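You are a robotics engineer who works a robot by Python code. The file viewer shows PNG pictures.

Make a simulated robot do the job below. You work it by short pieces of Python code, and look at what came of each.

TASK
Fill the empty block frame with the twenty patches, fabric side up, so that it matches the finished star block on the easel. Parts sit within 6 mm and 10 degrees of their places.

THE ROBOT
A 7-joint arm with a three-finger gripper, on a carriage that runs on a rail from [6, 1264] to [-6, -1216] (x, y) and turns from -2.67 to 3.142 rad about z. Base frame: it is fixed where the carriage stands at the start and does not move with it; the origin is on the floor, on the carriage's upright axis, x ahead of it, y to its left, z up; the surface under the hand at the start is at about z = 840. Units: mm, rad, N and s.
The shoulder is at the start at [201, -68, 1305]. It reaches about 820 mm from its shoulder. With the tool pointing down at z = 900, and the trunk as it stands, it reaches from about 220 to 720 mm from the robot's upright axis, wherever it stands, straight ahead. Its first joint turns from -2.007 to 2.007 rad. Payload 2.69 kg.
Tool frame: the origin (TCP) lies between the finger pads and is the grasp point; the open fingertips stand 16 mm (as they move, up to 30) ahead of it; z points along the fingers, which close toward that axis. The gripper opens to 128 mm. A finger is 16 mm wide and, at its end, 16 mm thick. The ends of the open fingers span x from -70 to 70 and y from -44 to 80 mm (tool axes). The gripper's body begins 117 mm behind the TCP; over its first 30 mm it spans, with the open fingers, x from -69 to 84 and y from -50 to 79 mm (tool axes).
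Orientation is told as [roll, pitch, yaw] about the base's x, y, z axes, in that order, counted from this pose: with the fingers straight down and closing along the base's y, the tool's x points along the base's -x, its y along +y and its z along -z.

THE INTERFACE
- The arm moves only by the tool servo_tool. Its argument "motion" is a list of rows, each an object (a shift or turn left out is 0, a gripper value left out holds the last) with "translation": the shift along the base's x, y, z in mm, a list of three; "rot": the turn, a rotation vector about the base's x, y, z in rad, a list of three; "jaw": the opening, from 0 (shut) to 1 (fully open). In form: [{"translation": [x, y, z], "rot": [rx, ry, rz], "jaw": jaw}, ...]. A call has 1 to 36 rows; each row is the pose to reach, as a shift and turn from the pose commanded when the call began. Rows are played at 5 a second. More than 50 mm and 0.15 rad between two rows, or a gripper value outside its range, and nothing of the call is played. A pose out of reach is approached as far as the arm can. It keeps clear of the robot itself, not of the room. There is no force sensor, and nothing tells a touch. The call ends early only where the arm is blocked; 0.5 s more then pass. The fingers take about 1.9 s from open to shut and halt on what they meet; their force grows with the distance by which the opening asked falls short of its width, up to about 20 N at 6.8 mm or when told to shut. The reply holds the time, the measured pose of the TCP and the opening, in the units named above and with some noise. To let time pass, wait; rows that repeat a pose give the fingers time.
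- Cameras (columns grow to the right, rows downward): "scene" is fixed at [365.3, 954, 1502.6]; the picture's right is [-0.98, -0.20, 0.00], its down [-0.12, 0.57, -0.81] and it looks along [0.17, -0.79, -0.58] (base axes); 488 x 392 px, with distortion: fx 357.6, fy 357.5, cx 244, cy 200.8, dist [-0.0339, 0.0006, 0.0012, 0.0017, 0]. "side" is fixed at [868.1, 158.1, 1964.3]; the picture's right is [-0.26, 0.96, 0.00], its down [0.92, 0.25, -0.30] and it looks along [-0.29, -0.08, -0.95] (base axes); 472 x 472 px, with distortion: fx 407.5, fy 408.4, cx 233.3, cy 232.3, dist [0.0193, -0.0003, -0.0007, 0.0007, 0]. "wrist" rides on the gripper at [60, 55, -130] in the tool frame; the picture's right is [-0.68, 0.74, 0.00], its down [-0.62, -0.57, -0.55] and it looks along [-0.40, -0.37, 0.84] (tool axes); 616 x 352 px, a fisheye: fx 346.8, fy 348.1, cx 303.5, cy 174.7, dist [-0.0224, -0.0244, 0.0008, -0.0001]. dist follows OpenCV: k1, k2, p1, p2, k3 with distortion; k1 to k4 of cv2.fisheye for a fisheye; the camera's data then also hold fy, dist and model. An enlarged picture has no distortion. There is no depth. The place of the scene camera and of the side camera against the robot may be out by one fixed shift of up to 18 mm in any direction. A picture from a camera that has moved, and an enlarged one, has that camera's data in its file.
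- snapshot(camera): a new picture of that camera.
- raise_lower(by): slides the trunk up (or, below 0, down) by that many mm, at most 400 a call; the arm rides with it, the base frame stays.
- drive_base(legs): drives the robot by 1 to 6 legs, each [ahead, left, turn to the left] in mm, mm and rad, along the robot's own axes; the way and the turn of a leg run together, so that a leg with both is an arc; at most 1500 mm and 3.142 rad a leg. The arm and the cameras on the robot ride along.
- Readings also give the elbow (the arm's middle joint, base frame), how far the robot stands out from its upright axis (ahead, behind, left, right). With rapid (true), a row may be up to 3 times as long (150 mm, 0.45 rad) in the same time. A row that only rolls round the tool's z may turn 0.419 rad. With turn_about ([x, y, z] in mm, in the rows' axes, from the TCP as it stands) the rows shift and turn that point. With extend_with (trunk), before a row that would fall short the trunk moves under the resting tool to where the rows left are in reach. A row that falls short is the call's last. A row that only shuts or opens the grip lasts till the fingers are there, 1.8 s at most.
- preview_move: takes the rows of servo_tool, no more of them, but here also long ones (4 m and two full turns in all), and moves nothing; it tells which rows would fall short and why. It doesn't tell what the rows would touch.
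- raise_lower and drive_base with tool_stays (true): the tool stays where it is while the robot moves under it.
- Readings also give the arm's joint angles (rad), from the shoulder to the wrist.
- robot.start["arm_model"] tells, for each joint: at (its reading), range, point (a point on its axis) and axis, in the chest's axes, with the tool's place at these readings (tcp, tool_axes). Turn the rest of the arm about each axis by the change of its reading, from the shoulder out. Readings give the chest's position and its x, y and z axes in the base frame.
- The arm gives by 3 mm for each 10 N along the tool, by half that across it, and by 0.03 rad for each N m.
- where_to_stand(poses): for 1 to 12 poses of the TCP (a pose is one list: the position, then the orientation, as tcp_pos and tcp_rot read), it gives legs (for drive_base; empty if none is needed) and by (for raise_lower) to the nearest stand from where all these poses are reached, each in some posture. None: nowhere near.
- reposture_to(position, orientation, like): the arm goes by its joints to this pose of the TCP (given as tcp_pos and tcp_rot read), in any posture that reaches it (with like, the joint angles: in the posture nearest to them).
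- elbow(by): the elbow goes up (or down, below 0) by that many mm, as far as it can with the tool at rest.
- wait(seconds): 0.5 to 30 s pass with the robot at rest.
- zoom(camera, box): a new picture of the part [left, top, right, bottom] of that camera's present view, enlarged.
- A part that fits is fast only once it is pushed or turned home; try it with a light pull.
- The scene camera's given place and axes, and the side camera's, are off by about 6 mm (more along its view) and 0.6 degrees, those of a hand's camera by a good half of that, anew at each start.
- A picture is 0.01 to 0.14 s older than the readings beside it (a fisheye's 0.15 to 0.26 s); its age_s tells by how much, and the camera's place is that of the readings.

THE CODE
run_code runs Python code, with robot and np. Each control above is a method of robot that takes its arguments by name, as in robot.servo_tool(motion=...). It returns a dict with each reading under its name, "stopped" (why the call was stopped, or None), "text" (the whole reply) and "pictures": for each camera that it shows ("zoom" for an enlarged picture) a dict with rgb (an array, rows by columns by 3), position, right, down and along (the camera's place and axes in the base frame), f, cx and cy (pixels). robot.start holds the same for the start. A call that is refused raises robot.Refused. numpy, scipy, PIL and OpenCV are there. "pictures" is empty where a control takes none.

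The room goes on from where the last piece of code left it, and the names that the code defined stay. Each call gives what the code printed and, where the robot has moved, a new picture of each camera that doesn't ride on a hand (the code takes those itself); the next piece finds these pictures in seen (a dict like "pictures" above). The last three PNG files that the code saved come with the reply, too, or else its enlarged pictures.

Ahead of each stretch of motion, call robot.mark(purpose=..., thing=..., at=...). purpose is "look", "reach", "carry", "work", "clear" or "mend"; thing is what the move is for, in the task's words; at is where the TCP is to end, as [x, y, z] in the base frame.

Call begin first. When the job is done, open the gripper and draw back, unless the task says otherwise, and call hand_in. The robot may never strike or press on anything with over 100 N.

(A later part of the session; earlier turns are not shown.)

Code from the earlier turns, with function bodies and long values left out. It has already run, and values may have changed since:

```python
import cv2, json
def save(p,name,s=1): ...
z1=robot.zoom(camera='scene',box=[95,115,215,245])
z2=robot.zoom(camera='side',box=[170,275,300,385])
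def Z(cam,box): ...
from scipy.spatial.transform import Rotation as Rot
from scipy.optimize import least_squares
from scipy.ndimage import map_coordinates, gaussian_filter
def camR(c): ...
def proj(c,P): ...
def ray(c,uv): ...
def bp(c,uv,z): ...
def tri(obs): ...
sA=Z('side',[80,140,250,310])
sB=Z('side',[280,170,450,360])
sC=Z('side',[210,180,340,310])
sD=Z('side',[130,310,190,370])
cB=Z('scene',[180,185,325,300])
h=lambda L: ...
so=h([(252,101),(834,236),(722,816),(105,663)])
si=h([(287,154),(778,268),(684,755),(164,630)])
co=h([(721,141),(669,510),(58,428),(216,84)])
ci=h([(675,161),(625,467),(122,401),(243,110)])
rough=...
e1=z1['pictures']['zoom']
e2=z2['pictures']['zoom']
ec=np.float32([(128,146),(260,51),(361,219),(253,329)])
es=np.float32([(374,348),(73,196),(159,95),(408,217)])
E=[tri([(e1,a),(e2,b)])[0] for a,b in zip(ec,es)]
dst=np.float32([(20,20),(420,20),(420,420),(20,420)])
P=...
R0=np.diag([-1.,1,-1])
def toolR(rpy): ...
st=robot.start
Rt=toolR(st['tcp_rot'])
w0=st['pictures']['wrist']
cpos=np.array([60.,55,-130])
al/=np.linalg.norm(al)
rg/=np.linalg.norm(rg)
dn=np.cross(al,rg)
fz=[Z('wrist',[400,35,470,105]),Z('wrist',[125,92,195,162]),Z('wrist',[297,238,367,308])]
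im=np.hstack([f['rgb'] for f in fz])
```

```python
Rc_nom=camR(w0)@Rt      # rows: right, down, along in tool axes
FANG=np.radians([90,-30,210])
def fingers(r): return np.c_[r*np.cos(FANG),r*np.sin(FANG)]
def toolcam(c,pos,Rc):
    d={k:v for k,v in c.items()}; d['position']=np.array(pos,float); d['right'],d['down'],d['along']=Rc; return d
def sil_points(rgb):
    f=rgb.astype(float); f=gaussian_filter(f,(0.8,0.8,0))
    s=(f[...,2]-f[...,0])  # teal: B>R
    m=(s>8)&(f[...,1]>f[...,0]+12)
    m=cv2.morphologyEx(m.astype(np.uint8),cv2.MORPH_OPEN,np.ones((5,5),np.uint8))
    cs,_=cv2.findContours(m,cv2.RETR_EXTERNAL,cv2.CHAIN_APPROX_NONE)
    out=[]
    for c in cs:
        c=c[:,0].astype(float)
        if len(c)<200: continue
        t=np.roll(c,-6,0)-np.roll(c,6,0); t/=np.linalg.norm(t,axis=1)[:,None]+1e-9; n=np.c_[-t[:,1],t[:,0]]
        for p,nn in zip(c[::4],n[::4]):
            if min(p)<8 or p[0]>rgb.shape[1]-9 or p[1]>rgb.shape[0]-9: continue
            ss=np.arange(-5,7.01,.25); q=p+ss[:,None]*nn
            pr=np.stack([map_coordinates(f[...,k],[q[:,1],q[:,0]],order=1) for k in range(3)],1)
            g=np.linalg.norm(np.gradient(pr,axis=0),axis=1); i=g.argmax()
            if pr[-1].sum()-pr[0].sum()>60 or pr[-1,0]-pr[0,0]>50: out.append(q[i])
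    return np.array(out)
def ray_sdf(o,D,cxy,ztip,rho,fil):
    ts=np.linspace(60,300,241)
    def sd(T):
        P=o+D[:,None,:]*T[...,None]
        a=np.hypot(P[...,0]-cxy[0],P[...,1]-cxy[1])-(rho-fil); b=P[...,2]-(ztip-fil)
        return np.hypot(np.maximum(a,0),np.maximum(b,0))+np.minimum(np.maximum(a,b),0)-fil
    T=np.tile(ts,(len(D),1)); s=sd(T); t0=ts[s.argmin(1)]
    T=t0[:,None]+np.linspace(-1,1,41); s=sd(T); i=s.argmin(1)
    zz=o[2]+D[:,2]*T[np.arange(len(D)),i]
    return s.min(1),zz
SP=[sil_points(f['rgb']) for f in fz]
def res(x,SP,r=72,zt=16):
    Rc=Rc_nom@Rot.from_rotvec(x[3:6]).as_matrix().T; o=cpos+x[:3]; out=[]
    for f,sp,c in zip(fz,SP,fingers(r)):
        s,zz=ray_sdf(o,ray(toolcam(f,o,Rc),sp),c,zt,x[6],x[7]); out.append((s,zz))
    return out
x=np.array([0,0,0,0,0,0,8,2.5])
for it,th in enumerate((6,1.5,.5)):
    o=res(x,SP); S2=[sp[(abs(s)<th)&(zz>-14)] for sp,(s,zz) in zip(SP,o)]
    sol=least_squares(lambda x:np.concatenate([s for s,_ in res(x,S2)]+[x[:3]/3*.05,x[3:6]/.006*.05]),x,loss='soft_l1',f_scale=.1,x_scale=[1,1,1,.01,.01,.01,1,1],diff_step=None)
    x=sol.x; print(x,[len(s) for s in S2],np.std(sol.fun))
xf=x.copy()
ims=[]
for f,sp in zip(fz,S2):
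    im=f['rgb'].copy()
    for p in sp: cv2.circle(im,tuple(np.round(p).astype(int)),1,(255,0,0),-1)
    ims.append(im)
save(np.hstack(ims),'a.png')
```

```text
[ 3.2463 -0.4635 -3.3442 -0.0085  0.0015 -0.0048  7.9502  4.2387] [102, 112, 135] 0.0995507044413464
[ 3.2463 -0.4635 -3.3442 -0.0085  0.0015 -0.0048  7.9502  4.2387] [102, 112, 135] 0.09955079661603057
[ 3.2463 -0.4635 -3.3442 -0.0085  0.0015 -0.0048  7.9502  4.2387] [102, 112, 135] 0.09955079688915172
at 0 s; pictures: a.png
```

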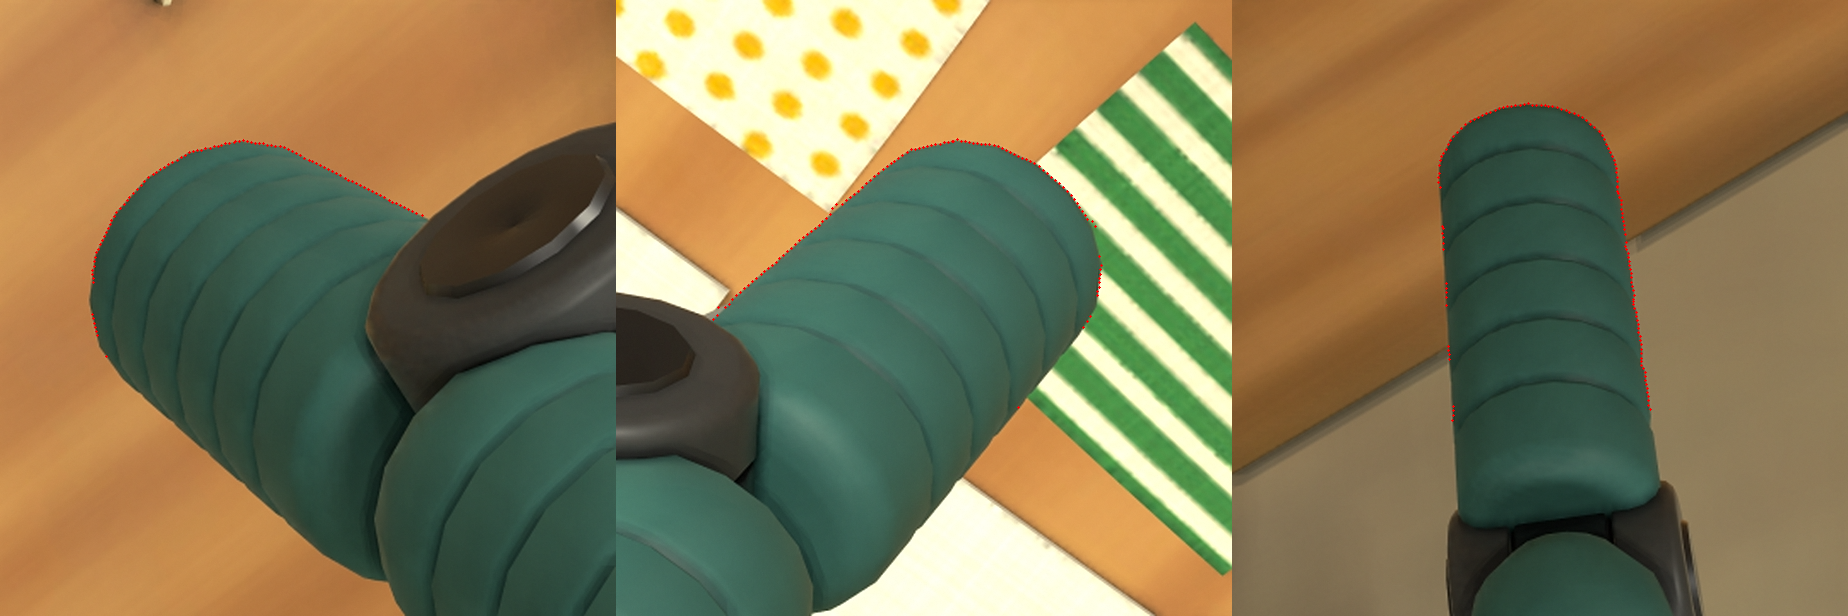

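```python
class S: pass
S.pos=np.array([538.2,-196.0,1252.8]); S.R=Rot.identity(); S.jaw=1.0   # commanded pose (my estimate); S.R turns from the reference pose
S.log=[]
def yawR(y): return Rot.from_euler('z',y,degrees=True)
def note(r):
    S.last=r; S.log.append(dict(cmd=S.pos.copy(),R=S.R,jaw=S.jaw,pos=np.array(r['tcp_pos']),rot=np.array(r['tcp_rot']),op=r['opening'],q=r['joint angles'],t=r['t']))
    e=(Rot.from_euler('xyz',r['tcp_rot'])*S.R.inv()).as_rotvec()
    print('t',r['t'],'cmd',S.pos.round(1),'read-cmd',(np.array(r['tcp_pos'])-S.pos).round(1),e.round(3),'open',r['opening'],'q',np.round(r['joint angles'],2),'stopped',r['stopped'])
def rows_of(poses):
    return [dict(translation=[float(v) for v in (p-S.pos)],rot=[float(v) for v in (R*S.R.inv()).as_rotvec()],jaw=float(np.clip(j,0,1))) for p,R,j in poses]
def play(poses,**kw):
    r=robot.servo_tool(motion=rows_of(poses),**kw)
    S.pos,S.R,S.jaw=np.array(poses[-1][0],float),poses[-1][1],poses[-1][2]
    note(r)
    if r['stopped']: print(r['text'])
    return r
def preview(poses):
    return robot.preview_move(motion=rows_of(poses))['text']
def line(p,R=None,jaw=None,n=None,v=40,w=.12):
    R=S.R if R is None else R; jaw=S.jaw if jaw is None else jaw; p=np.array(p,float)
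    rv=(R*S.R.inv()).as_rotvec()
    if n is None: n=int(max(1,np.ceil(1.4*np.linalg.norm(p-S.pos)/v),np.ceil(1.4*np.linalg.norm(rv)/w)))
    out=[]
    for i in range(1,n+1):
        t=i/n; s=t-0.4*np.sin(2*np.pi*t)/(2*np.pi)
        out.append((S.pos+s*(p-S.pos),Rot.from_rotvec(s*rv)*S.R,S.jaw+(jaw-S.jaw)*t))
    return out
# enlarged reference pictures of every patch before anything moves
def zoom_at(cam,P,half):
    base=st['pictures'][cam]; u=proj(base,P)[0]; H,W=base['rgb'].shape[:2]
    return Z(cam,[int(max(0,u[0]-half)),int(max(0,u[1]-half)),int(min(W,u[0]+half)),int(min(H,u[1]+half))])
C0={k:bp(c,h(L),847)[:,:2] for k,(c,L) in rough.items()}
ZS={k:zoom_at('side',[*P.mean(0),847],36) for k,P in C0.items()}
ZC={k:zoom_at('scene',[*P.mean(0),847],33) for k,P in C0.items() if k!='G4'}
ZSf=zoom_at('side',[528,190,857],62); ZCf=cB
ZW0={'G1':Z('wrist',[260,25,335,100]),'R2':Z('wrist',[330,2,400,62]),'N1':Z('wrist',[288,105,363,180])}
tipsC=Z('scene',[230,5,305,68]); tipsS=Z('side',[70,120,160,190])
g=C0['G1']; ang=np.degrees(np.arctan2(*(g[1]-g[0]+g[2]-g[3])[::-1])); print('G1 edge',ang)
yaw=ang; d1=np.array([np.cos(np.radians(90+yaw)),np.sin(np.radians(90+yaw))])
tgt=np.r_[g.mean(0)+18.6*d1,925]
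robot.mark(purpose='reach',thing='green square patch',at=[float(v) for v in tgt[:2]]+[873])
r=robot.raise_lower(by=-150); S.pos[2]-=150; note(r); print(r['text'])
w1=robot.snapshot(camera='wrist')['pictures']['wrist']; S.w1read=r
u=proj(w1,[*g.mean(0),847])[0]
def wz(P,half,base=None):
    base=base or robot.snapshot(camera='wrist')['pictures']['wrist']
    u=proj(base,P)[0]; box=[int(max(0,u[0]-half)),int(max(0,u[1]-half)),int(min(616,u[0]+half)),int(min(352,u[1]+half))]
    return Z('wrist',box)
ZW1={'G1':wz([*g.mean(0),847],55,w1),'N1':wz([*C0['N1'].mean(0),847],55,w1)}
r=play(line(tgt,yawR(yaw),0.57))
w2=robot.snapshot(camera='wrist')['pictures']['wrist']
save(w2,'a.png',2)
ZW2={'G1':wz([*g.mean(0),847],85,w2)}
save(ZW2['G1'],'b.png',1.5)
```

```text
G1 edge 15.842336956359507
t 2.3 cmd [ 538.2 -196.  1102.8] read-cmd [-1.7 -0.8  1.1] [0.003 0.    0.001] open 127.9 q [ 0.45 -0.08  0.34  1.6  -0.41  1.42 -0.77] stopped None
t: 2.3
tcp_pos: [536.5, -196.8, 1103.9]
tcp_rot: [0.003, 0.0, 0.001]
opening: 127.9
joint angles: [0.449, -0.084, 0.342, 1.6, -0.407, 1.419, -0.771]
elbow: [324.2, -112.7, 1435.4]
trunk travel left (down, up): [-792.0, 198.0]
robot x, y, heading: [2.9, -1.1, 0.01]
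stands out: [617.0, 219.0, 1475.0, 1427.0]
chest position: [-1.1, 0.3, 1175.8]
chest axes: [[1.0, 0.0, 0.0002], [0.0, 1.0, 0.0], [-0.0002, 0.0, 1.0]]
t 4.2 cmd [ 563.  -202.8  925. ] read-cmd [-0.5  0.6  0.9] [ 0.002 -0.    -0.002] open 73.1 q [ 0.46 -0.1   0.72  1.77 -0.19  0.76 -0.83] stopped None
at 4 s; pictures: scene, side, a.png, b.png
```

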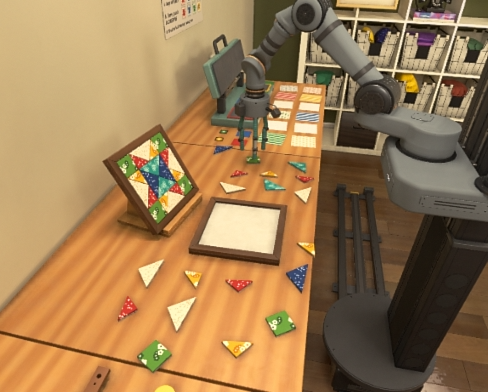

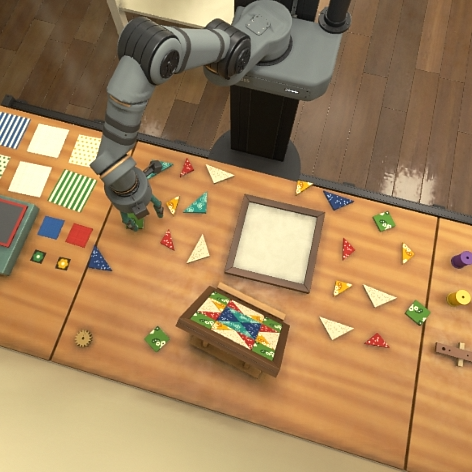

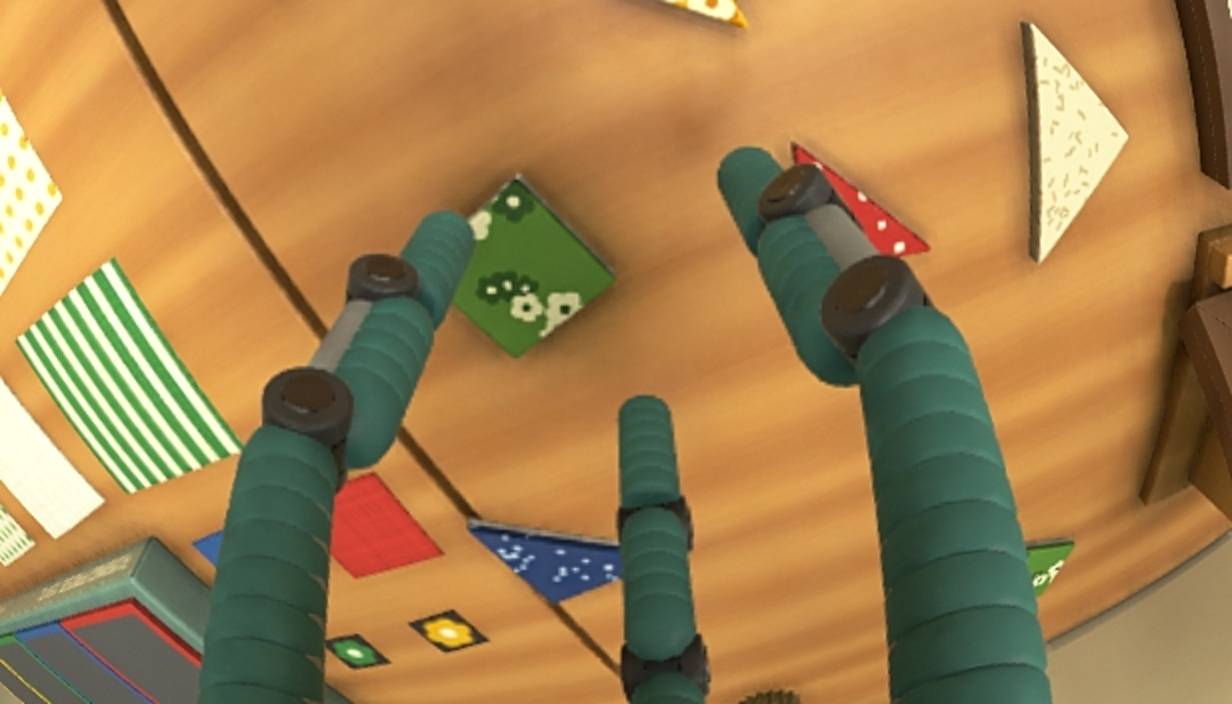

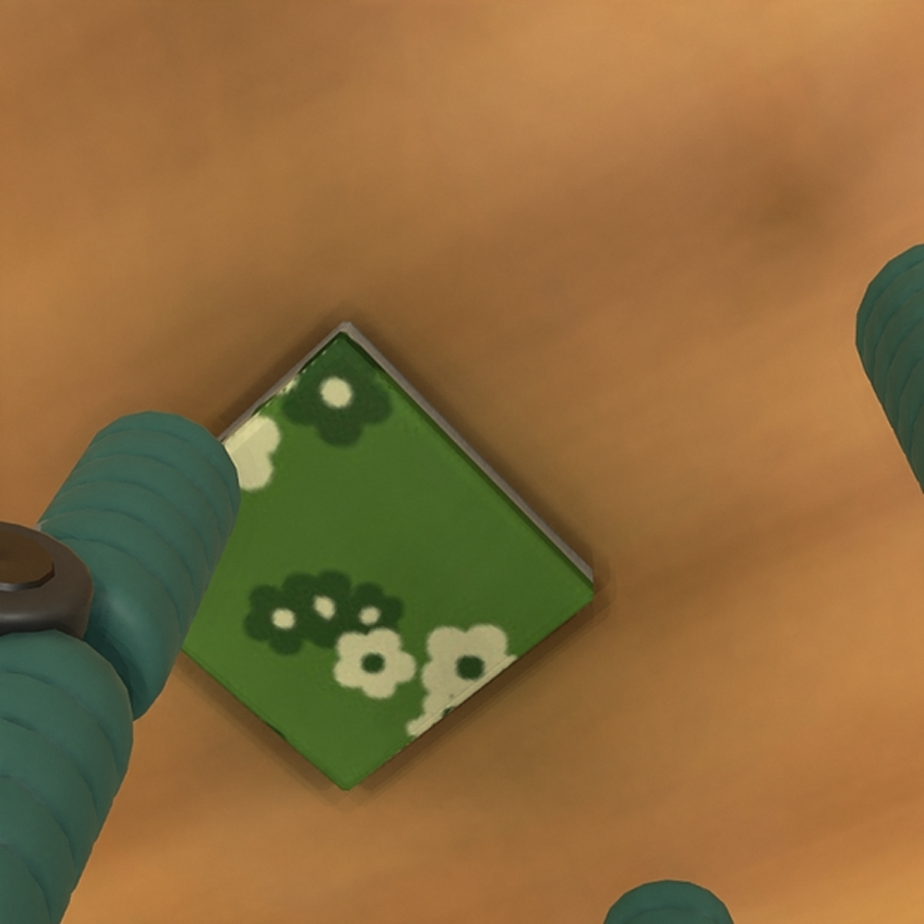

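```python
ZW2['C2']=Z('wrist',[490,2,590,140]); ZW2['N1']=Z('wrist',[225,235,325,315]); ZW2['G4']=Z('wrist',[495,250,560,310]); ZW2['R2']=Z('wrist',[385,55,475,145])
fz2=[Z('wrist',[345,62,415,132]),Z('wrist',[185,95,255,165]),Z('wrist',[288,190,358,260])]
tipsC2=Z('scene',[222,112,292,168]); tipsS2=Z('side',[105,180,175,250])
save(np.hstack([f['rgb'] for f in fz2]),'a.png')
save(tipsC2,'b.png',2.5)
zz=Z('wrist',[245,80,315,150]); save(zz,'c.png',2)
```

```text
at 4 s; pictures: a.png, b.png, c.png
```

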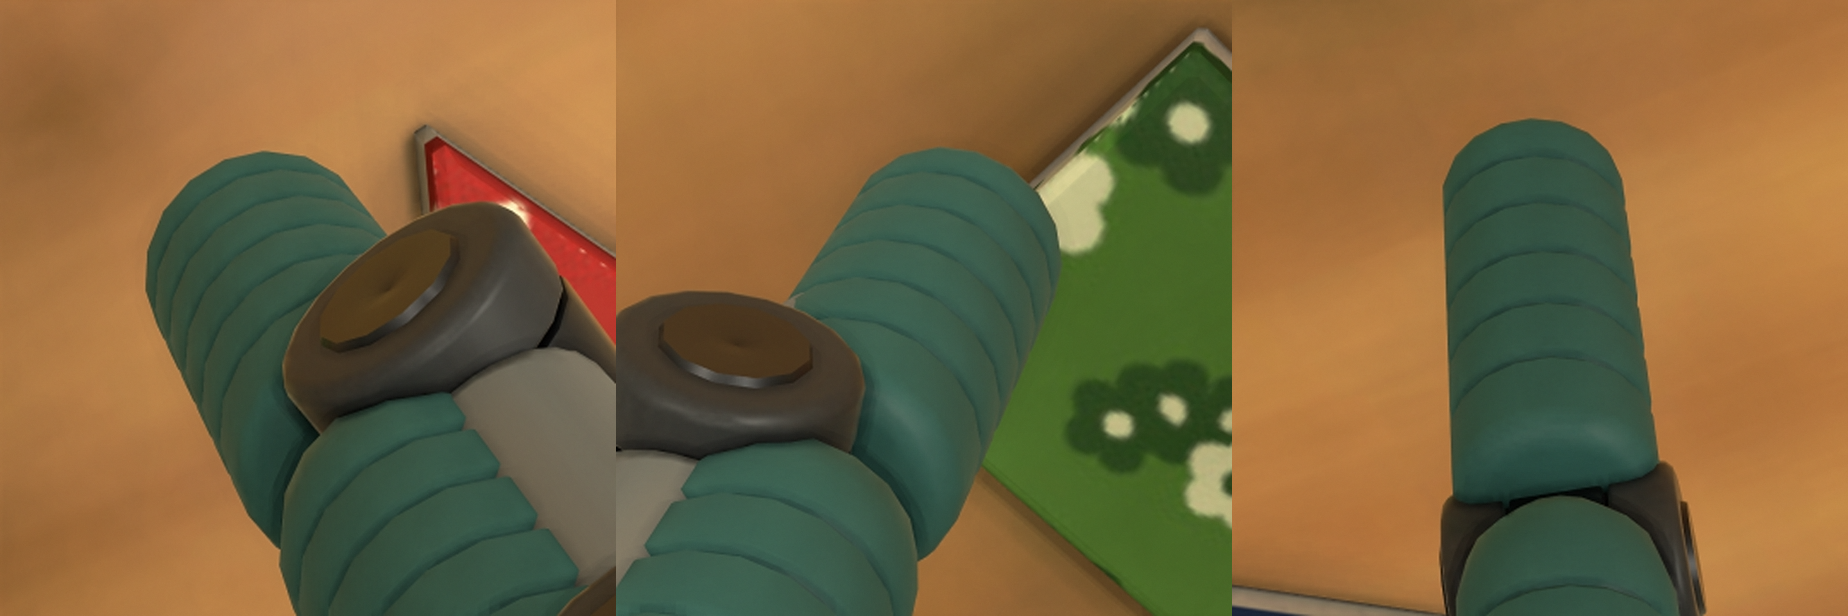

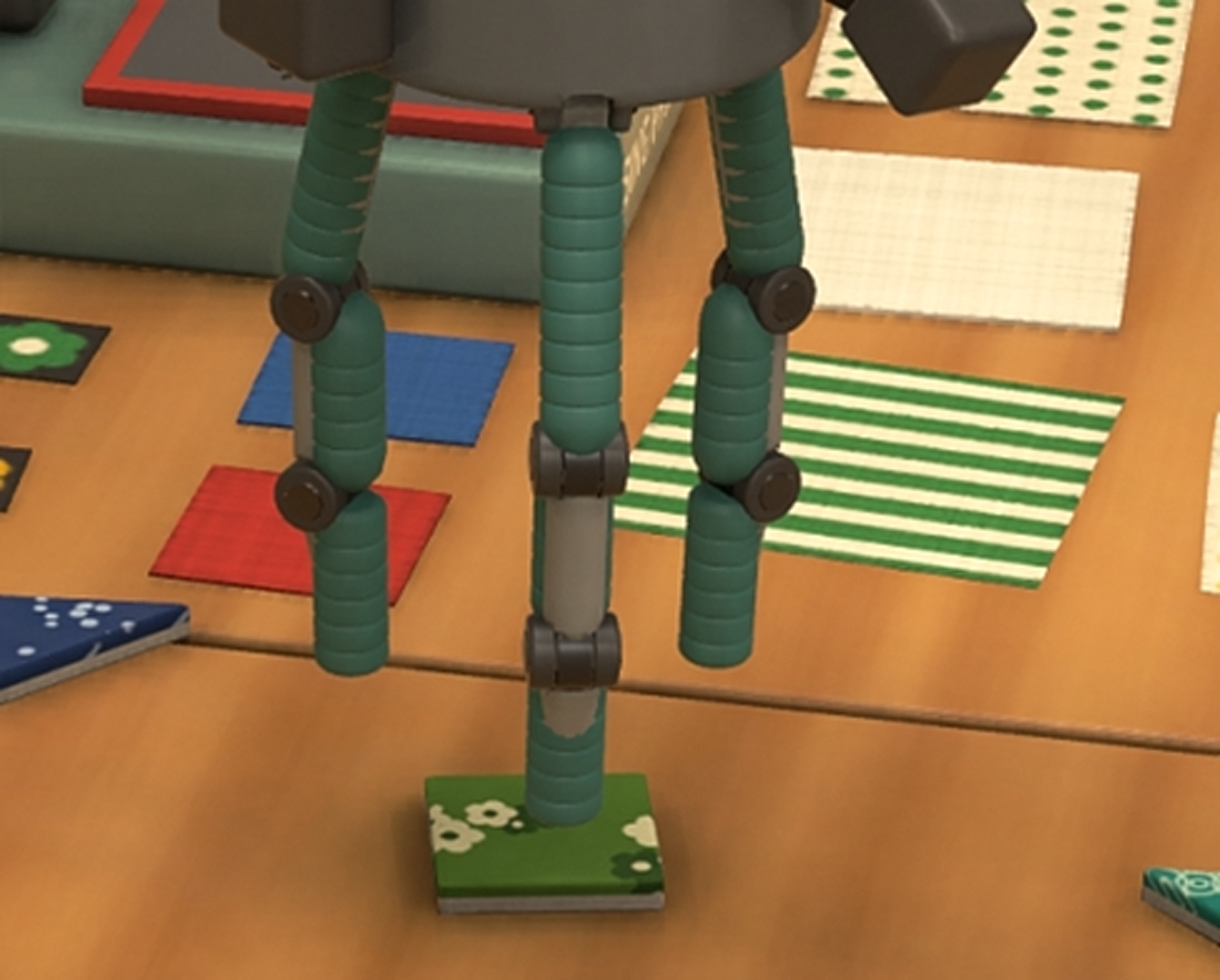

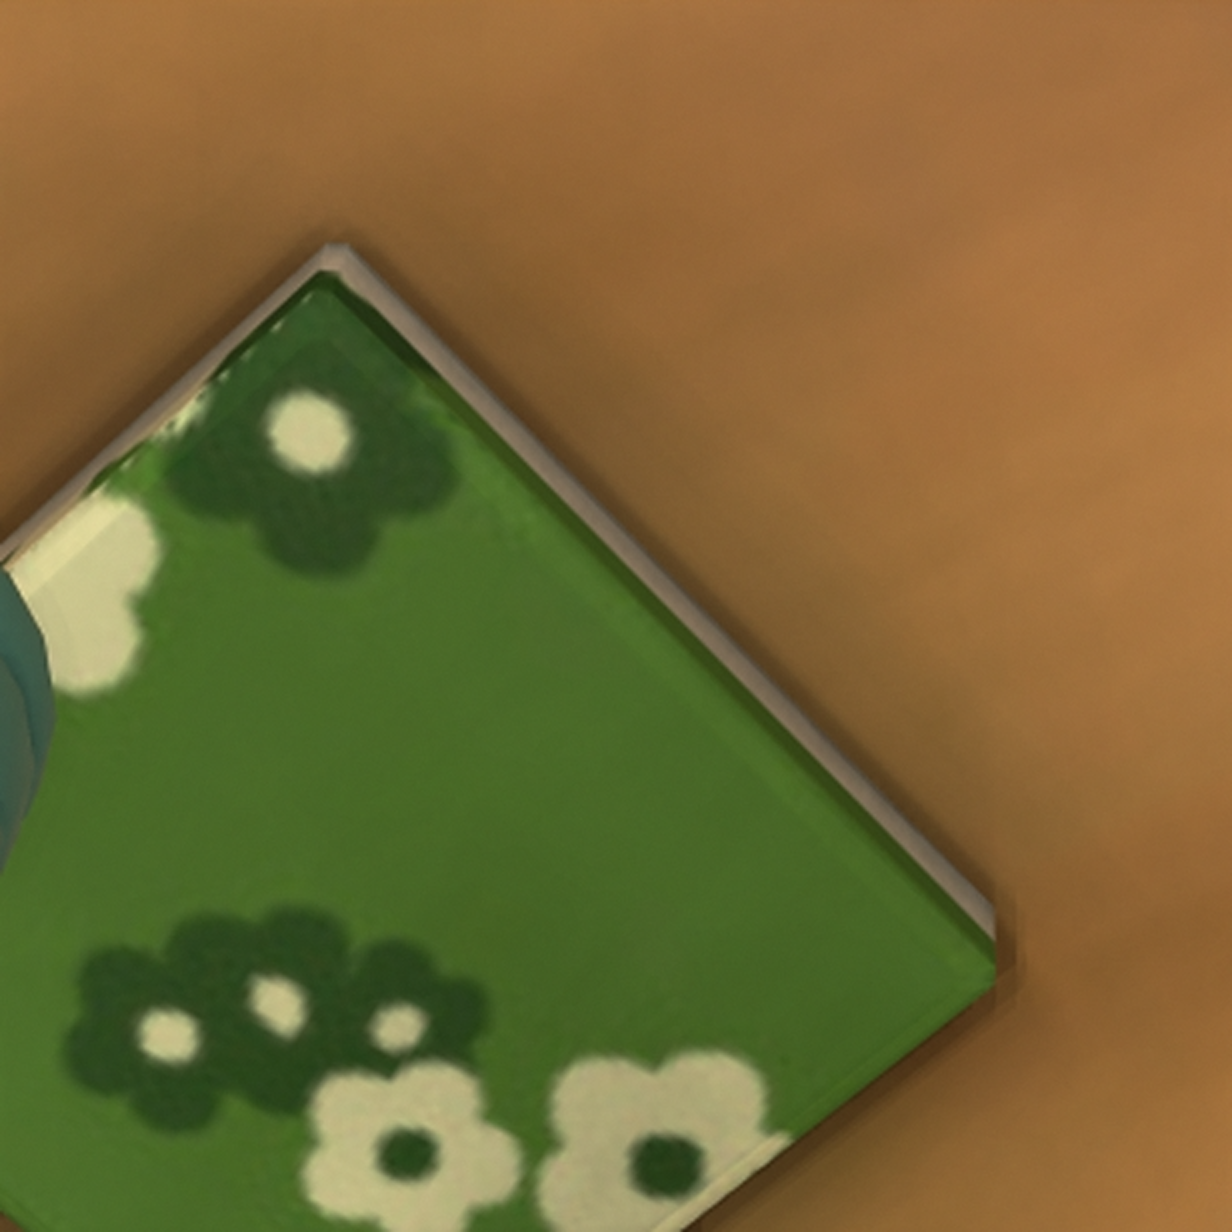

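```python
np.set_printoptions(precision=3)
for w,r in ((w0,st),(w1,S.w1read),(w2,S.last)):
    Rt=toolR(r['tcp_rot']); print(Rt.T@(w['position']-r['tcp_pos']), Rot.from_matrix((camR(w)@Rt).T@np.array([rg,dn,al])).as_rotvec())
def shape(k,g=0.75):
    t=k[0]
    if t=='G': N=np.array([[1,0],[0,1],[-1,0],[0,-1.]]); d=np.full(4,25-g)
    else:
        H=50 if t in 'CTN' else 50/2**.5; q=2**-.5
        N=np.array([[q,-q],[q,q],[-1,0]]); d=np.array([H*q-g,H*q-g,-g])
    V=np.array([np.linalg.solve(N[[i-1,i]],d[[i-1,i]]) for i in range(len(N))])  # edge i runs V[i]->V[i+1]
    return N,d,V
def R2(th): c,s=np.cos(th),np.sin(th); return np.array([[c,-s],[s,c]])
def place2(p,V): return V@R2(p[2]).T+p[:2]
darkc={'G1':3,'G2':3,'G3':2,'G4':0}
TP={}
for k,P in C0.items():
    if k[0]=='G':
        c=P.mean(0); v=P[darkc[k]]-c; th=np.arctan2(v[1],v[0])-np.radians(225)
        TP[k]=np.r_[c,(th+np.pi)%(2*np.pi)-np.pi]
    else:
        m=(P[1]+P[2])/2; e=P[2]-P[1]; n=np.array([-e[1],e[0]]); n/=np.linalg.norm(n); n*=np.sign(n@(P[0]-m))
        TP[k]=np.r_[m-0.75*n,np.arctan2(n[1],n[0])]
def sample(c,P,img=None):
    sh=P.shape[:-1]; uv=proj(c,P.reshape(-1,3)); img=c['rgb'] if img is None else img
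    ok=(uv[:,0]>=0)&(uv[:,1]>=0)&(uv[:,0]<=img.shape[1]-1)&(uv[:,1]<=img.shape[0]-1)&((P.reshape(-1,3)-c['position'])@c['along']>0)
    out=np.stack([map_coordinates(img[...,k].astype(np.float32),[uv[:,1],uv[:,0]],order=1) for k in range(3)],1)
    return out.reshape(*sh,3),ok.reshape(sh),uv.reshape(*sh,2)
def sil_edges(c,k,p,z0,ht,W=4,K=6):
    N,d,V=shape(k); Vw=place2(p,V); Nw=N@R2(p[2]).T; out=[]
    for i in range(len(N)):
        A,B=Vw[i],Vw[(i+1)%len(N)]; near=(c['position'][:2]-A)@Nw[i]>0; z=z0 if near else z0+ht
        for j in range(K):
            ts=0.1+0.8*(j+np.linspace(0,1,9))/K; ss=np.linspace(-W,W,161)
            Pxy=A+ts[:,None,None]*(B-A)+ss[None,:,None]*Nw[i]; P=np.concatenate([Pxy,np.full(Pxy.shape[:2]+(1,),z)],2)
            col,ok,uv=sample(c,P)
            if not ok.all(): continue
            pr=np.median(col,0); t=pr[-15:].mean(0); t/=np.linalg.norm(t)
            if not(t[0]>t[1]>t[2] and t[0]>1.6*t[2]): continue
            e=np.linalg.norm(pr-np.outer(pr@t,t),axis=1)
            pxs=np.linalg.norm(uv[4,-1]-uv[4,0])/160
            idx=np.where(e>11)[0]
            if len(idx)==0 or idx[-1]>150 or idx[-1]<8: continue
            i0=idx[-1]; m=int(max(2,2.0/pxs)); lev=e[max(0,i0-m):i0+1].max()/2
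            i1=i0+np.argmax(e[i0:]<lev) if lev<11 else np.where(e>lev)[0][-1]+1
            s=i1-1+(e[i1-1]-lev)/(e[i1-1]-e[i1]+1e-9)
            q=np.array([np.interp(s,np.arange(161),uv[4,:,a]) for a in range(2)])
            out.append((i,near,q[0],q[1]))
    return np.array(out).reshape(-1,4)
def edge_res(c,k,p,E,z0,ht,g):
    N,d,V=shape(k,g); Nw=N@R2(p[2]).T; i=E[:,0].astype(int); D=ray(c,E[:,2:]); z=np.where(E[:,1]>0,z0,z0+ht)
    P=c['position']+D*((z-c['position'][2])/D[:,2])[:,None]
    return ((P[:,:2]-p[:2])*Nw[i]).sum(1)-d[i]
def fit_sil(c,k,p,z0,ht=7,Ws=(5,3,2.5)):
    for W in Ws:
        E=sil_edges(c,k,p,z0,ht,W)
        if len(E)<5: return p,E,9
        p0=p.copy(); sol=least_squares(lambda p:np.r_[edge_res(c,k,p,E,z0,ht,.75),(p-p0)*[.01,.01,.3]],p,loss='cauchy',f_scale=.3); p=sol.x
    return p,E,np.median(abs(sol.fun))
OBS=[]
for k in TP:
    p,E,m=fit_sil(ZS[k],k,TP[k],840); TP[k]=p; OBS.append(('side',ZS[k],k,E)); print(k,p[:2].round(1),np.degrees(p[2]).round(1),len(E),round(m,2),np.median(edge_res(ZS[k],k,p,E,840,7,.75)).round(2))
```

```text
[  60.447   53.846 -128.339] [ 0.005 -0.004  0.002]
[  58.446   54.64  -127.237] [ 0.005 -0.005  0.001]
[  60.374   53.307 -128.554] [ 0.003 -0.004  0.001]
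T1 [ 402.9 -199.4] -131.4 18 0.11 0.11
R1 [ 367.5 -137.1] 89.1 18 0.07 0.08
C1 [346.6 -25.8] -7.4 18 0.12 -0.12
Y1 [ 492.1 -116.1] -89.4 18 0.16 0.19
T2 [464.7 -70.5] 58.7 18 0.05 -0.04
G1 [ 567.8 -221. ] -75.2 24 0.2 0.1
R2 [594.8 -99.6] -58.2 18 0.12 -0.13
C2 [602.7 -29.7] 78.4 18 0.09 -0.1
N1 [ 694.9 -269.7] -38.4 18 0.03 -0.01
Y2 [343.4 234.5] -128.7 14 0.51 0.05
N2 [335.4 335.2] -5.7 18 0.09 0.12
G2 [379.1 476.6] -54.1 24 0.08 -0.05
R3 [492.5 377.7] 99.6 18 0.05 -0.01
Y3 [460.8 540.2] 98.3 18 0.09 0.08
Y4 [610.8 401.6] -134.8 18 0.1 0.04
C3 [583.4 497. ] -7.3 18 0.02 0.01
G3 [614.5 604.9] 152.3 24 0.14 0.06
C4 [697.9 398.8] -3.3 18 0.11 -0.13
R4 [730.  512.5] -172.9 18 0.08 0.08
G4 [867.2 -53.3] -30.0 24 0.14 0.07
at 4 s; pictures: none, as the robot has not moved
```

```python
def mask_tile(c,k,p,z,W=25):
    # coarse search: shift of the tile's outline that best covers non-table colour
    N,d,V=shape(k); xs=np.arange(-80,80.1,1.); X,Y=np.meshgrid(xs,xs)
    col,ok,_=sample(c,np.stack([X+p[0],Y+p[1],np.full_like(X,z)],2))
    t=np.median(col[ok],0); t/=np.linalg.norm(t); u=col/(np.linalg.norm(col,axis=2)[...,None]+1)
    e=(np.linalg.norm(u-t,axis=2)>.09)*ok*1.
    loc=np.stack([X,Y],2)@R2(p[2]); sd=(loc@N.T-d).max(2); ker=(sd<0)*1.-((sd>0)&(sd<5))*1.
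    sc=cv2.filter2D(e.astype(np.float32),-1,ker.astype(np.float32),borderType=cv2.BORDER_CONSTANT)
    sc[(abs(X)>W)|(abs(Y)>W)]=-1e9; i=np.unravel_index(sc.argmax(),sc.shape)
    return p+np.array([X[i],Y[i],0])
OBS=[o for o in OBS if o[0]=='side']
for k in ZC:
    p,E,m=fit_sil(ZC[k],k,mask_tile(ZC[k],k,TP[k],843),840); OBS.append(('scene',ZC[k],k,E)); print(k,(p-TP[k]).round(2),len(E),round(m,2))
for nm,D in (('w0',ZW0),('w1',ZW1),('w2',ZW2)):
    for k,c in D.items():
        p,E,m=fit_sil(c,k,mask_tile(c,k,TP[k],843,18),840); print(nm,k,(p-TP[k]).round(2),len(E),round(m,2))
        if m<.6 and len(E)>=8: OBS.append((nm,c,k,E))
SP2=[sil_points(f['rgb']) for f in fz2]
def fres(x,fzs,SPs,r,zt,rho,fil):
    Rc=Rc_nom@Rot.from_rotvec(x[3:6]).as_matrix().T; o=cpos+x[:3]
    return [ray_sdf(o,ray(toolcam(f,o,Rc),sp),c,zt,rho,fil) for f,sp,c in zip(fzs,SPs,fingers(r))]
o=fres(xf,fz2,SP2,44.5,28,7.95,4.2); S22=[sp[(abs(s)<2)&(zz>0)] for sp,(s,zz) in zip(SP2,o)]
sol=least_squares(lambda y:np.concatenate([s for s,_ in fres(xf,fz2,S22,y[0],y[1],7.95,4.2)]),[44.5,28],loss='soft_l1',f_scale=.1); print(sol.x,np.std(sol.fun),[len(s) for s in S22])
```

```text
T1 [ 6.38 15.89 -0.  ] 18 0.17
R1 [ 6.3  13.92 -0.01] 18 0.12
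C1 [ 5.94 11.82  0.  ] 18 0.11
Y1 [ 4.14 14.16 -0.  ] 12 0.18
T2 [8.24 2.82 0.01] 6 0.04
G1 [ 7.02  6.01 -0.03] 12 0.37
R2 [ 5.48 14.22 -0.01] 17 0.11
C2 [ 7.22  0.32 -0.  ] 12 0.09
N1 [ 5.74 15.02 -0.  ] 18 0.11
Y2 [ 5.16  7.81 -0.03] 18 0.08
N2 [5.53 5.41 0.  ] 18 0.03
G2 [ 5.26  4.53 -0.  ] 24 0.07
R3 [ 4.5   4.74 -0.01] 18 0.02
Y3 [ 4.33  3.41 -0.  ] 18 0.06
Y4 [ 4.18  3.85 -0.  ] 18 0.14
C3 [ 3.88  3.22 -0.  ] 18 0.17
G3 [4.63 2.83 0.  ] 24 0.07
C4 [ 4.12  3.23 -0.  ] 18 0.18
R4 [4.78 3.07 0.  ] 18 0.05
w0 G1 [  4.53 -21.76  -0.01] 24 0.13
w0 R2 [  5.18 -20.21  -0.  ] 15 0.09
w0 N1 [  4.86 -21.05  -0.  ] 16 0.11
w1 G1 [  4.57 -21.93  -0.  ] 24 0.04
w1 N1 [  4.44 -21.4   -0.  ] 18 0.12
w2 G1 [  3.64 -21.99  -0.01] 19 0.09
w2 C2 [ -0.55 -19.01  -0.  ] 12 0.05
w2 N1 [  3.69 -21.68  -0.  ] 15 0.11
w2 G4 [  4.93 -18.67   0.01] 7 0.02
w2 R2 [ 11.23 -18.16  -0.  ] 8 0.02
[44.506 28.462] 0.04928628963274848 [25, 38, 39]
at 4 s; pictures: none, as the robot has not moved
```

```python
def sil_points(rgb,step=4,minlen=60):
    f=gaussian_filter(rgb.astype(float),(0.7,0.7,0))
    m=(f[...,2]-f[...,0]>3)&(f[...,1]>f[...,0]+8)
    m=cv2.morphologyEx(m.astype(np.uint8),cv2.MORPH_OPEN,np.ones((5,5),np.uint8))
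    cs,_=cv2.findContours(m,cv2.RETR_EXTERNAL,cv2.CHAIN_APPROX_NONE); out=[]
    ss=np.arange(-4,6.01,.25)
    for c in cs:
        c=c[:,0].astype(float)
        if len(c)<minlen: continue
        t=np.roll(c,-5,0)-np.roll(c,5,0); t/=np.linalg.norm(t,axis=1)[:,None]+1e-9; n=np.c_[-t[:,1],t[:,0]]
        c=c[::step]; n=n[::step]; k=(c.min(1)>7)&(c[:,0]<rgb.shape[1]-8)&(c[:,1]<rgb.shape[0]-8); c=c[k]; n=n[k]
        if not len(c): continue
        q=c[:,None]+ss[None,:,None]*n[:,None]
        pr=np.stack([map_coordinates(f[...,k],[q[...,1],q[...,0]],order=1) for k in range(3)],2)
        for qq,p in zip(q,pr):
            dcol=p[-4:].mean(0)-p[:4].mean(0)
            if dcol[0]<45: continue
            e=(p-p[:4].mean(0))@dcol/(dcol@dcol); i=np.argmax(e>.5)
            if i<1: continue
            a=(.5-e[i-1])/(e[i]-e[i-1]); out.append(qq[i-1]*(1-a)+qq[i]*a)
    return np.array(out).reshape(-1,2)
def ray_sdf(o,D,cxy,ztip,rho,fil):
    tc=(np.r_[cxy,ztip-8]-o)@D.T
    def sd(T):
        P=o+D[:,None,:]*T[...,None]
        a=np.hypot(P[...,0]-cxy[0],P[...,1]-cxy[1])-(rho-fil); b=P[...,2]-(ztip-fil)
        return np.hypot(np.maximum(a,0),np.maximum(b,0))+np.minimum(np.maximum(a,b),0)-fil
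    ar=np.arange(len(D)); t0=tc
    for w,n in ((40,21),(4,11),(.8,11)):
        T=t0[:,None]+np.linspace(-w,w,n); s=sd(T); t0=T[ar,s.argmin(1)]
    return s.min(1),o[2]+D[:,2]*t0
def corr(c,x,about=None):
    d=dict(c); dR=Rot.from_rotvec(x[3:6]).as_matrix(); R=camR(c)@dR.T
    d['position']=c['position']+x[:3]; d['right'],d['down'],d['along']=R; return d
def wcam(c,pos,R,xm):
    # wrist picture c, TCP at pos with turn R (from the reference pose), mount correction xm
    Rt=R.as_matrix()@R0; Rc=Rc_nom@Rot.from_rotvec(xm[3:6]).as_matrix().T
    return toolcam(c,pos+Rt@(cpos+xm[:3]),Rc@Rt.T)
def in_tool(c,pos,R):
    Rt=R.as_matrix()@R0; return toolcam(c,Rt.T@(c['position']-pos),camR(c)@Rt)
OFFP=np.array([59.8,53.9,-128.0])
def pose_read(r,w):
    R=Rot.from_euler('xyz',r['tcp_rot']); Rt=R.as_matrix()@R0
    return (np.array(r['tcp_pos'])+w['position']-Rt@OFFP)/2,R
PR={'w0':pose_read(st,w0),'w1':pose_read(S.w1read,w1),'w2':pose_read(S.last,w2)}
keys=list(TP)
def unpack(X):
    return dict(side=X[0:6],scene=X[6:12],m=X[12:18],w0=X[18:24],w1=X[24:30],w2=X[30:36],z0=X[36],ht=X[37],g=X[38],rho=X[39],fil=X[40],zt2=X[41],r2=X[42],zt0=X[43],T={k:X[44+3*i:47+3*i] for i,k in enumerate(keys)})
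def tcp_of(nm,U): return PR[nm][0]+U[nm][:3],Rot.from_rotvec(U[nm][3:])*PR[nm][1]
def getcam(nm,c,U):
    if nm in('side','scene'): return corr(c,U[nm])
    return wcam(c,*tcp_of(nm,U),U['m'])
FOBS=[]
def fin_res(o,U):
    nm,c,pose,j,pts=o; r,zt=(72,U['zt0']) if pose=='w0' else (U['r2'],U['zt2'])
    ct=in_tool(getcam(nm,c,U),*tcp_of(pose,U)); s,zz=ray_sdf(ct['position'],ray(ct,pts),fingers(r)[j],zt,U['rho'],U['fil']); return s,zz-zt
def BA(X,ret=False):
    U=unpack(X); out=[]
    for nm,c,k,E in OBS:
        if len(E): out.append(edge_res(getcam(nm,c,U),k,U['T'][k],E,U['z0'],U['ht'],U['g'])/{'side':.25,'scene':.35,'w0':.2,'w1':.15,'w2':.15}[nm])
    for o in FOBS: out.append(fin_res(o,U)[0]/(.5 if o[0] in('side','scene') else .15))
    for nm in('side','scene'): out.append(U[nm]/[15,15,15,.01,.01,.01])
    out.append(U['m']/[3,3,3,.006,.006,.006])
    for nm in PR: out.append(U[nm]/[.4,.4,.4,.0015,.0015,.0015])
    out.append([(U['zt0']-16)/.3,(U['r2']-44.5)/.2])
    return out if ret else np.concatenate(out)
X=np.r_[[4.5,-22,0,0,0,0],[0,-30,0,0,0,0],xf[:6],np.zeros(18),840,7,.75,7.95,3,28.4,44.5,16,np.concatenate([TP[k]+[4.5,-22,0] for k in keys])]
xs=np.ones(len(X)); 
for b in range(0,36,6): xs[b+3:b+6]=.003
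xs[46::3]=.02
def addF(nm,c,pose,U,th,step=4):
    pts=sil_points(c['rgb'],step)
    for j in range(3):
        s,zz=fin_res((nm,c,pose,j,pts),U); k=(abs(s)<th)&(zz>-22)
        if k.sum()>5: FOBS.append((nm,c,pose,j,pts[k]))
U=unpack(X)
for f in fz: addF('w0',f,'w0',U,.7,8)
for f in fz2: addF('w2',f,'w2',U,.7,8)
import time; t0=time.time()
sol=least_squares(BA,X,loss='cauchy',f_scale=2,x_scale=xs,max_nfev=25); X=sol.x; U=unpack(X)
print({k:v for k,v in U.items() if k!='T'},time.time()-t0)
```

```text
{'side': array([  4.493, -21.834,  -1.056,   0.   ,   0.001,   0.001]), 'scene': array([  3.741, -21.488,   0.66 ,  -0.007,   0.006,  -0.001]), 'm': array([ 3.296,  0.196, -1.496, -0.004,  0.   , -0.004]), 'w0': array([ 1.346, -1.74 , -1.107, -0.004, -0.003, -0.003]), 'w1': array([ 2.283, -1.225, -0.405, -0.002, -0.004, -0.001]), 'w2': array([ 3.143, -0.501,  0.12 ,  0.   , -0.   ,  0.001]), 'z0': np.float64(842.1636447240658), 'ht': np.float64(7.262859664205797), 'g': np.float64(0.780919144354336), 'rho': np.float64(7.883706650096804), 'fil': np.float64(2.3625765691130582), 'zt2': np.float64(28.440987939749018), 'r2': np.float64(44.47919731376105), 'zt0': np.float64(16.158645907244626)} 42.356931924819946
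at 4 s; pictures: none, as the robot has not moved
```

```python
from scipy.sparse import lil_matrix
def rob(r,c=2.): return np.sign(r)*c*np.sqrt(np.log1p((r/c)**2))
def GN(blocks,X,eps,iters=8,verbose=False):
    # blocks: list of (function of X, indices, robust)
    for it in range(iters):
        Hs=np.zeros((len(X),len(X))); gr=np.zeros(len(X)); cost=0
        for f,idx,rb in blocks:
            idx=np.array(idx); r=np.asarray(f(X)); J=np.zeros((len(r),len(idx)))
            for a,i in enumerate(idx):
                Y=X.copy(); Y[i]+=eps[i]; J[:,a]=(np.asarray(f(Y))-r)/eps[i]
            w=1/(1+(r/rb)**2) if rb else np.ones(len(r))
            Hs[np.ix_(idx,idx)]+=J.T@(J*w[:,None]); gr[idx]+=J.T@(w*r); cost+=(w*r*r).sum()
        dx=-np.linalg.solve(Hs+1e-9*np.eye(len(X)),gr); X=X+dx
        if verbose: print(it,round(cost,1),abs(dx).max().round(3))
    return X,np.sqrt(np.diag(np.linalg.inv(Hs+1e-9*np.eye(len(X)))))
IDX={'side':range(0,6),'scene':range(6,12),'w0':range(12,24),'w1':[*range(12,18),*range(24,30)],'w2':[*range(12,18),*range(30,36)]}
def blocks1():
    B=[]
    for nm,c,k,E in OBS:
        if not len(E): continue
        i=44+3*keys.index(k); sg={'side':.3,'scene':.4,'w0':.3,'w1':.2,'w2':.2}[nm]
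        def f(X,nm=nm,c=c,k=k,E=E,sg=sg):
            U=unpack(X); return edge_res(getcam(nm,c,U),k,U['T'][k],E,U['z0'],U['ht'],U['g'])/sg
        B.append((f,[*IDX[nm],36,37,38,i,i+1,i+2],2))
    for o in FOBS:
        B.append((lambda X,o=o:fin_res(o,unpack(X))[0]/(.7 if o[0] in('side','scene') else .2),sorted(set([*IDX[o[0]],*IDX[o[2]],39,40,41,42,43])),2))
    sg=np.r_[[15,15,15,.01,.01,.01]*2,[3,3,3,.006,.006,.006],[.5,.5,.5,.0015,.0015,.0015]*3]
    B.append((lambda X:X[:36]/sg,range(36),0)); B.append((lambda X:[(X[43]-16)/.3,(X[42]-44.5)/.2],[42,43],0))
    return B
for rep in range(2):
    U=unpack(X); old=OBS; OBS=[]
    for nm,D in (('side',ZS),('scene',ZC),('w0',ZW0),('w1',ZW1),('w2',ZW2)):
        for k,c in D.items():
            E=sil_edges(getcam(nm,c,U),k,U['T'][k],U['z0'],U['ht'],5 if nm=='scene' else 3); OBS.append((nm,c,k,E))
    FOBS=[]
    for f in fz: addF('w0',f,'w0',U,.7,8)
    for f in fz2: addF('w2',f,'w2',U,.7,8)
    th=5 if rep==0 else 1.5
    addF('scene',tipsC2,'w2',U,th,2); addF('side',tipsS2,'w2',U,th,2); addF('side',tipsS,'w0',U,th,2)
    print([(o[0],o[2],len(o[4])) for o in FOBS])
    X,sd=GN(blocks1(),X,xs*.02,5,True)
U=unpack(X); print({k:v for k,v in U.items() if k!='T'}); print(sd[:44])
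for o in FOBS: print(o[0],o[2],o[3],np.std(fin_res(o,U)[0]).round(2),end='; ')
print()
for nm,c,k,E in OBS:
    if len(E): print(nm,k,len(E),np.median(abs(edge_res(getcam(nm,c,U),k,U['T'][k],E,U['z0'],U['ht'],U['g']))).round(2),end='; ')
```

```text
[('w0', 'w0', 58), ('w0', 'w0', 52), ('w0', 'w0', 73), ('w2', 'w2', 24), ('w2', 'w2', 31), ('w2', 'w2', 37), ('scene', 'w2', 9), ('scene', 'w2', 33), ('scene', 'w2', 23), ('side', 'w2', 6), ('side', 'w0', 48), ('side', 'w0', 41)]
0 1048.3 3.949
1 680.4 0.824
2 652.0 0.364
3 643.2 0.307
4 639.9 0.09
[('w0', 'w0', 58), ('w0', 'w0', 51), ('w0', 'w0', 72), ('w2', 'w2', 24), ('w2', 'w2', 31), ('w2', 'w2', 36), ('scene', 'w2', 8), ('scene', 'w2', 34), ('scene', 'w2', 23), ('side', 'w2', 6), ('side', 'w0', 37), ('side', 'w0', 40)]
0 604.4 0.574
1 598.3 0.099
2 598.0 0.029
3 598.1 0.016
4 598.1 0.01
{'side': array([  3.298, -20.5  ,   0.471,   0.001,   0.003,   0.001]), 'scene': array([  1.544, -18.547,   4.727,  -0.005,   0.01 ,  -0.001]), 'm': array([ 3.09 ,  0.194, -2.226, -0.005,  0.002, -0.004]), 'w0': array([-0.272, -0.832, -0.691, -0.003,  0.   , -0.001]), 'w1': array([ 0.19 , -0.198, -0.201, -0.001, -0.001, -0.   ]), 'w2': array([0.078, 1.075, 0.888, 0.003, 0.002, 0.001]), 'z0': np.float64(842.5814634783732), 'ht': np.float64(7.378581096694063), 'g': np.float64(0.764471675704658), 'rho': np.float64(7.88422699506997), 'fil': np.float64(2.925411082401283), 'zt2': np.float64(28.388350891010163), 'r2': np.float64(44.52257677527385), 'zt0': np.float64(16.02608806221115)}
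[0.91  0.83  1.059 0.001 0.001 0.001 1.31  1.171 0.802 0.    0.    0.001 0.139 0.164 0.478 0.001 0.001 0.    0.362 0.352 0.391 0.001 0.001 0.001 0.351 0.372
 0.381 0.001 0.001 0.001 0.334 0.339 0.376 0.001 0.001 0.001 0.597 0.063 0.026 0.022 0.472 0.312 0.039 0.298]
w0 w0 0 0.11; w0 w0 1 0.11; w0 w0 2 0.05; w2 w2 0 0.04; w2 w2 1 0.06; w2 w2 2 0.05; scene w2 0 0.05; scene w2 1 0.14; scene w2 2 0.18; side w2 2 0.1; side w0 0 0.09; side w0 2 0.18; 
side T1 18 0.06; side R1 18 0.05; side C1 18 0.25; side Y1 18 0.33; side T2 18 0.06; side G1 24 0.22; side R2 18 0.1; side C2 18 0.3; side N1 18 0.18; side Y2 12 0.34; side N2 18 0.14; side G2 24 0.1; side R3 18 0.11; side Y3 18 0.13; side Y4 18 0.07; side C3 18 0.12; side G3 24 0.28; side C4 18 0.56; side R4 18 0.09; side G4 24 0.22; scene T1 18 0.13; scene R1 18 0.15; scene C1 18 0.14; scene Y1 18 0.26; scene T2 18 0.42; scene G1 24 0.27; scene R2 18 0.22; scene C2 18 0.28; scene N1 18 0.82; scene Y2 18 0.19; scene N2 18 0.19; scene G2 24 0.12; scene R3 18 0.04; scene Y3 18 0.07; scene Y4 18 0.17; scene C3 18 0.3; scene G3 24 0.18; scene C4 18 0.24; scene R4 18 0.19; w0 G1 24 0.14; w0 R2 18 0.27; w0 N1 16 0.18; w1 G1 24 0.08; w1 N1 18 0.11; w2 G1 19 0.04; w2 C2 13 0.1; w2 N1 15 0.08; w2 G4 12 0.08; w2 R2 12 0.07;
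at 4 s; pictures: none, as the robot has not moved
```

```python
CS=lambda c:corr(c,U['side']); CC=lambda c:corr(c,U['scene'])
for a,b in list(zip(so,co))+list(zip(si,ci)):
    P,e=tri([(CS(sC),a),(CC(cB),b)]); print(P.round(1),np.round(e[0],2))
print('tcp',tcp_of('w2',U)[0],(tcp_of('w2',U)[1]*S.R.inv()).as_rotvec(),'cmd',S.pos)
for k in keys: print(k,U['T'][k][:2].round(1),np.degrees(U['T'][k][2]).round(1),end=' | ')
def ortho(cams,cx,cy,half,z,res=.25,th=0.):
    # top view as the robot sees it: up = +x, left = +y
    n=int(2*half/res); a=(np.arange(n)-(n-1)/2)*res; Uu,Vv=np.meshgrid(a,a); L=np.stack([-Vv,-Uu],2)@R2(th).T
    P=np.concatenate([L+[cx,cy],np.full((n,n,1),z)],2); out=np.zeros((n,n,3),np.uint8)
    for c in cams:
        uv=proj(c,P.reshape(-1,3)).reshape(n,n,2).astype(np.float32); H,W=c['rgb'].shape[:2]
        ok=(uv[...,0]>1)&(uv[...,1]>1)&(uv[...,0]<W-2)&(uv[...,1]<H-2)&((P-c['position'])@c['along']>10)
        im=cv2.remap(c['rgb'],uv[...,0],uv[...,1],cv2.INTER_CUBIC); out[ok]=im[ok]
    return out
zc=Z('scene',[200,190,280,240]); save(zc,'a.png',2.5)
zd=Z('scene',[185,235,265,275]); save(zd,'b.png',2.5)
```

```text
[410.3  46.3 863.7] 0.1
[404.4 283.7 862.8] 0.13
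[642.3 289.8 862.7] 0.23
[647.   51.8 862.9] 0.46
[428.8  65.8 863.6] 0.02
[423.7 265.  863.4] 0.16
[623.1 270.8 863.3] 0.51
[628.9  70.  863.4] 0.44
tcp [ 562.382 -201.489  927.065] [ 0.005  0.002 -0.001] cmd [ 562.961 -202.827  925.   ]
T1 [ 403.4 -219.3] -131.3 | R1 [ 367.9 -157.3] 89.2 | C1 [347.  -46.3] -7.2 | Y1 [ 493.  -136.3] -89.6 | T2 [465.2 -90.5] 58.8 | G1 [ 568.4 -240.7] -75.3 | R2 [ 595.2 -119.2] -58.2 | C2 [602.9 -49.7] 78.6 | N1 [ 695.7 -288.6] -38.3 | Y2 [342.2 213.7] -129.9 | N2 [335.1 314.4] -5.6 | G2 [378.8 456. ] -54.1 | R3 [492.3 357.2] 99.6 | Y3 [460.4 519.7] 98.4 | Y4 [610.5 381.2] -134.7 | C3 [582.9 476.5] -7.2 | G3 [614.1 584.5] 152.5 | C4 [697.2 378.8] -3.1 | R4 [729.6 492.2] -172.7 | G4 [867.1 -72.7] -30.1 |
at 4 s; pictures: a.png, b.png
```

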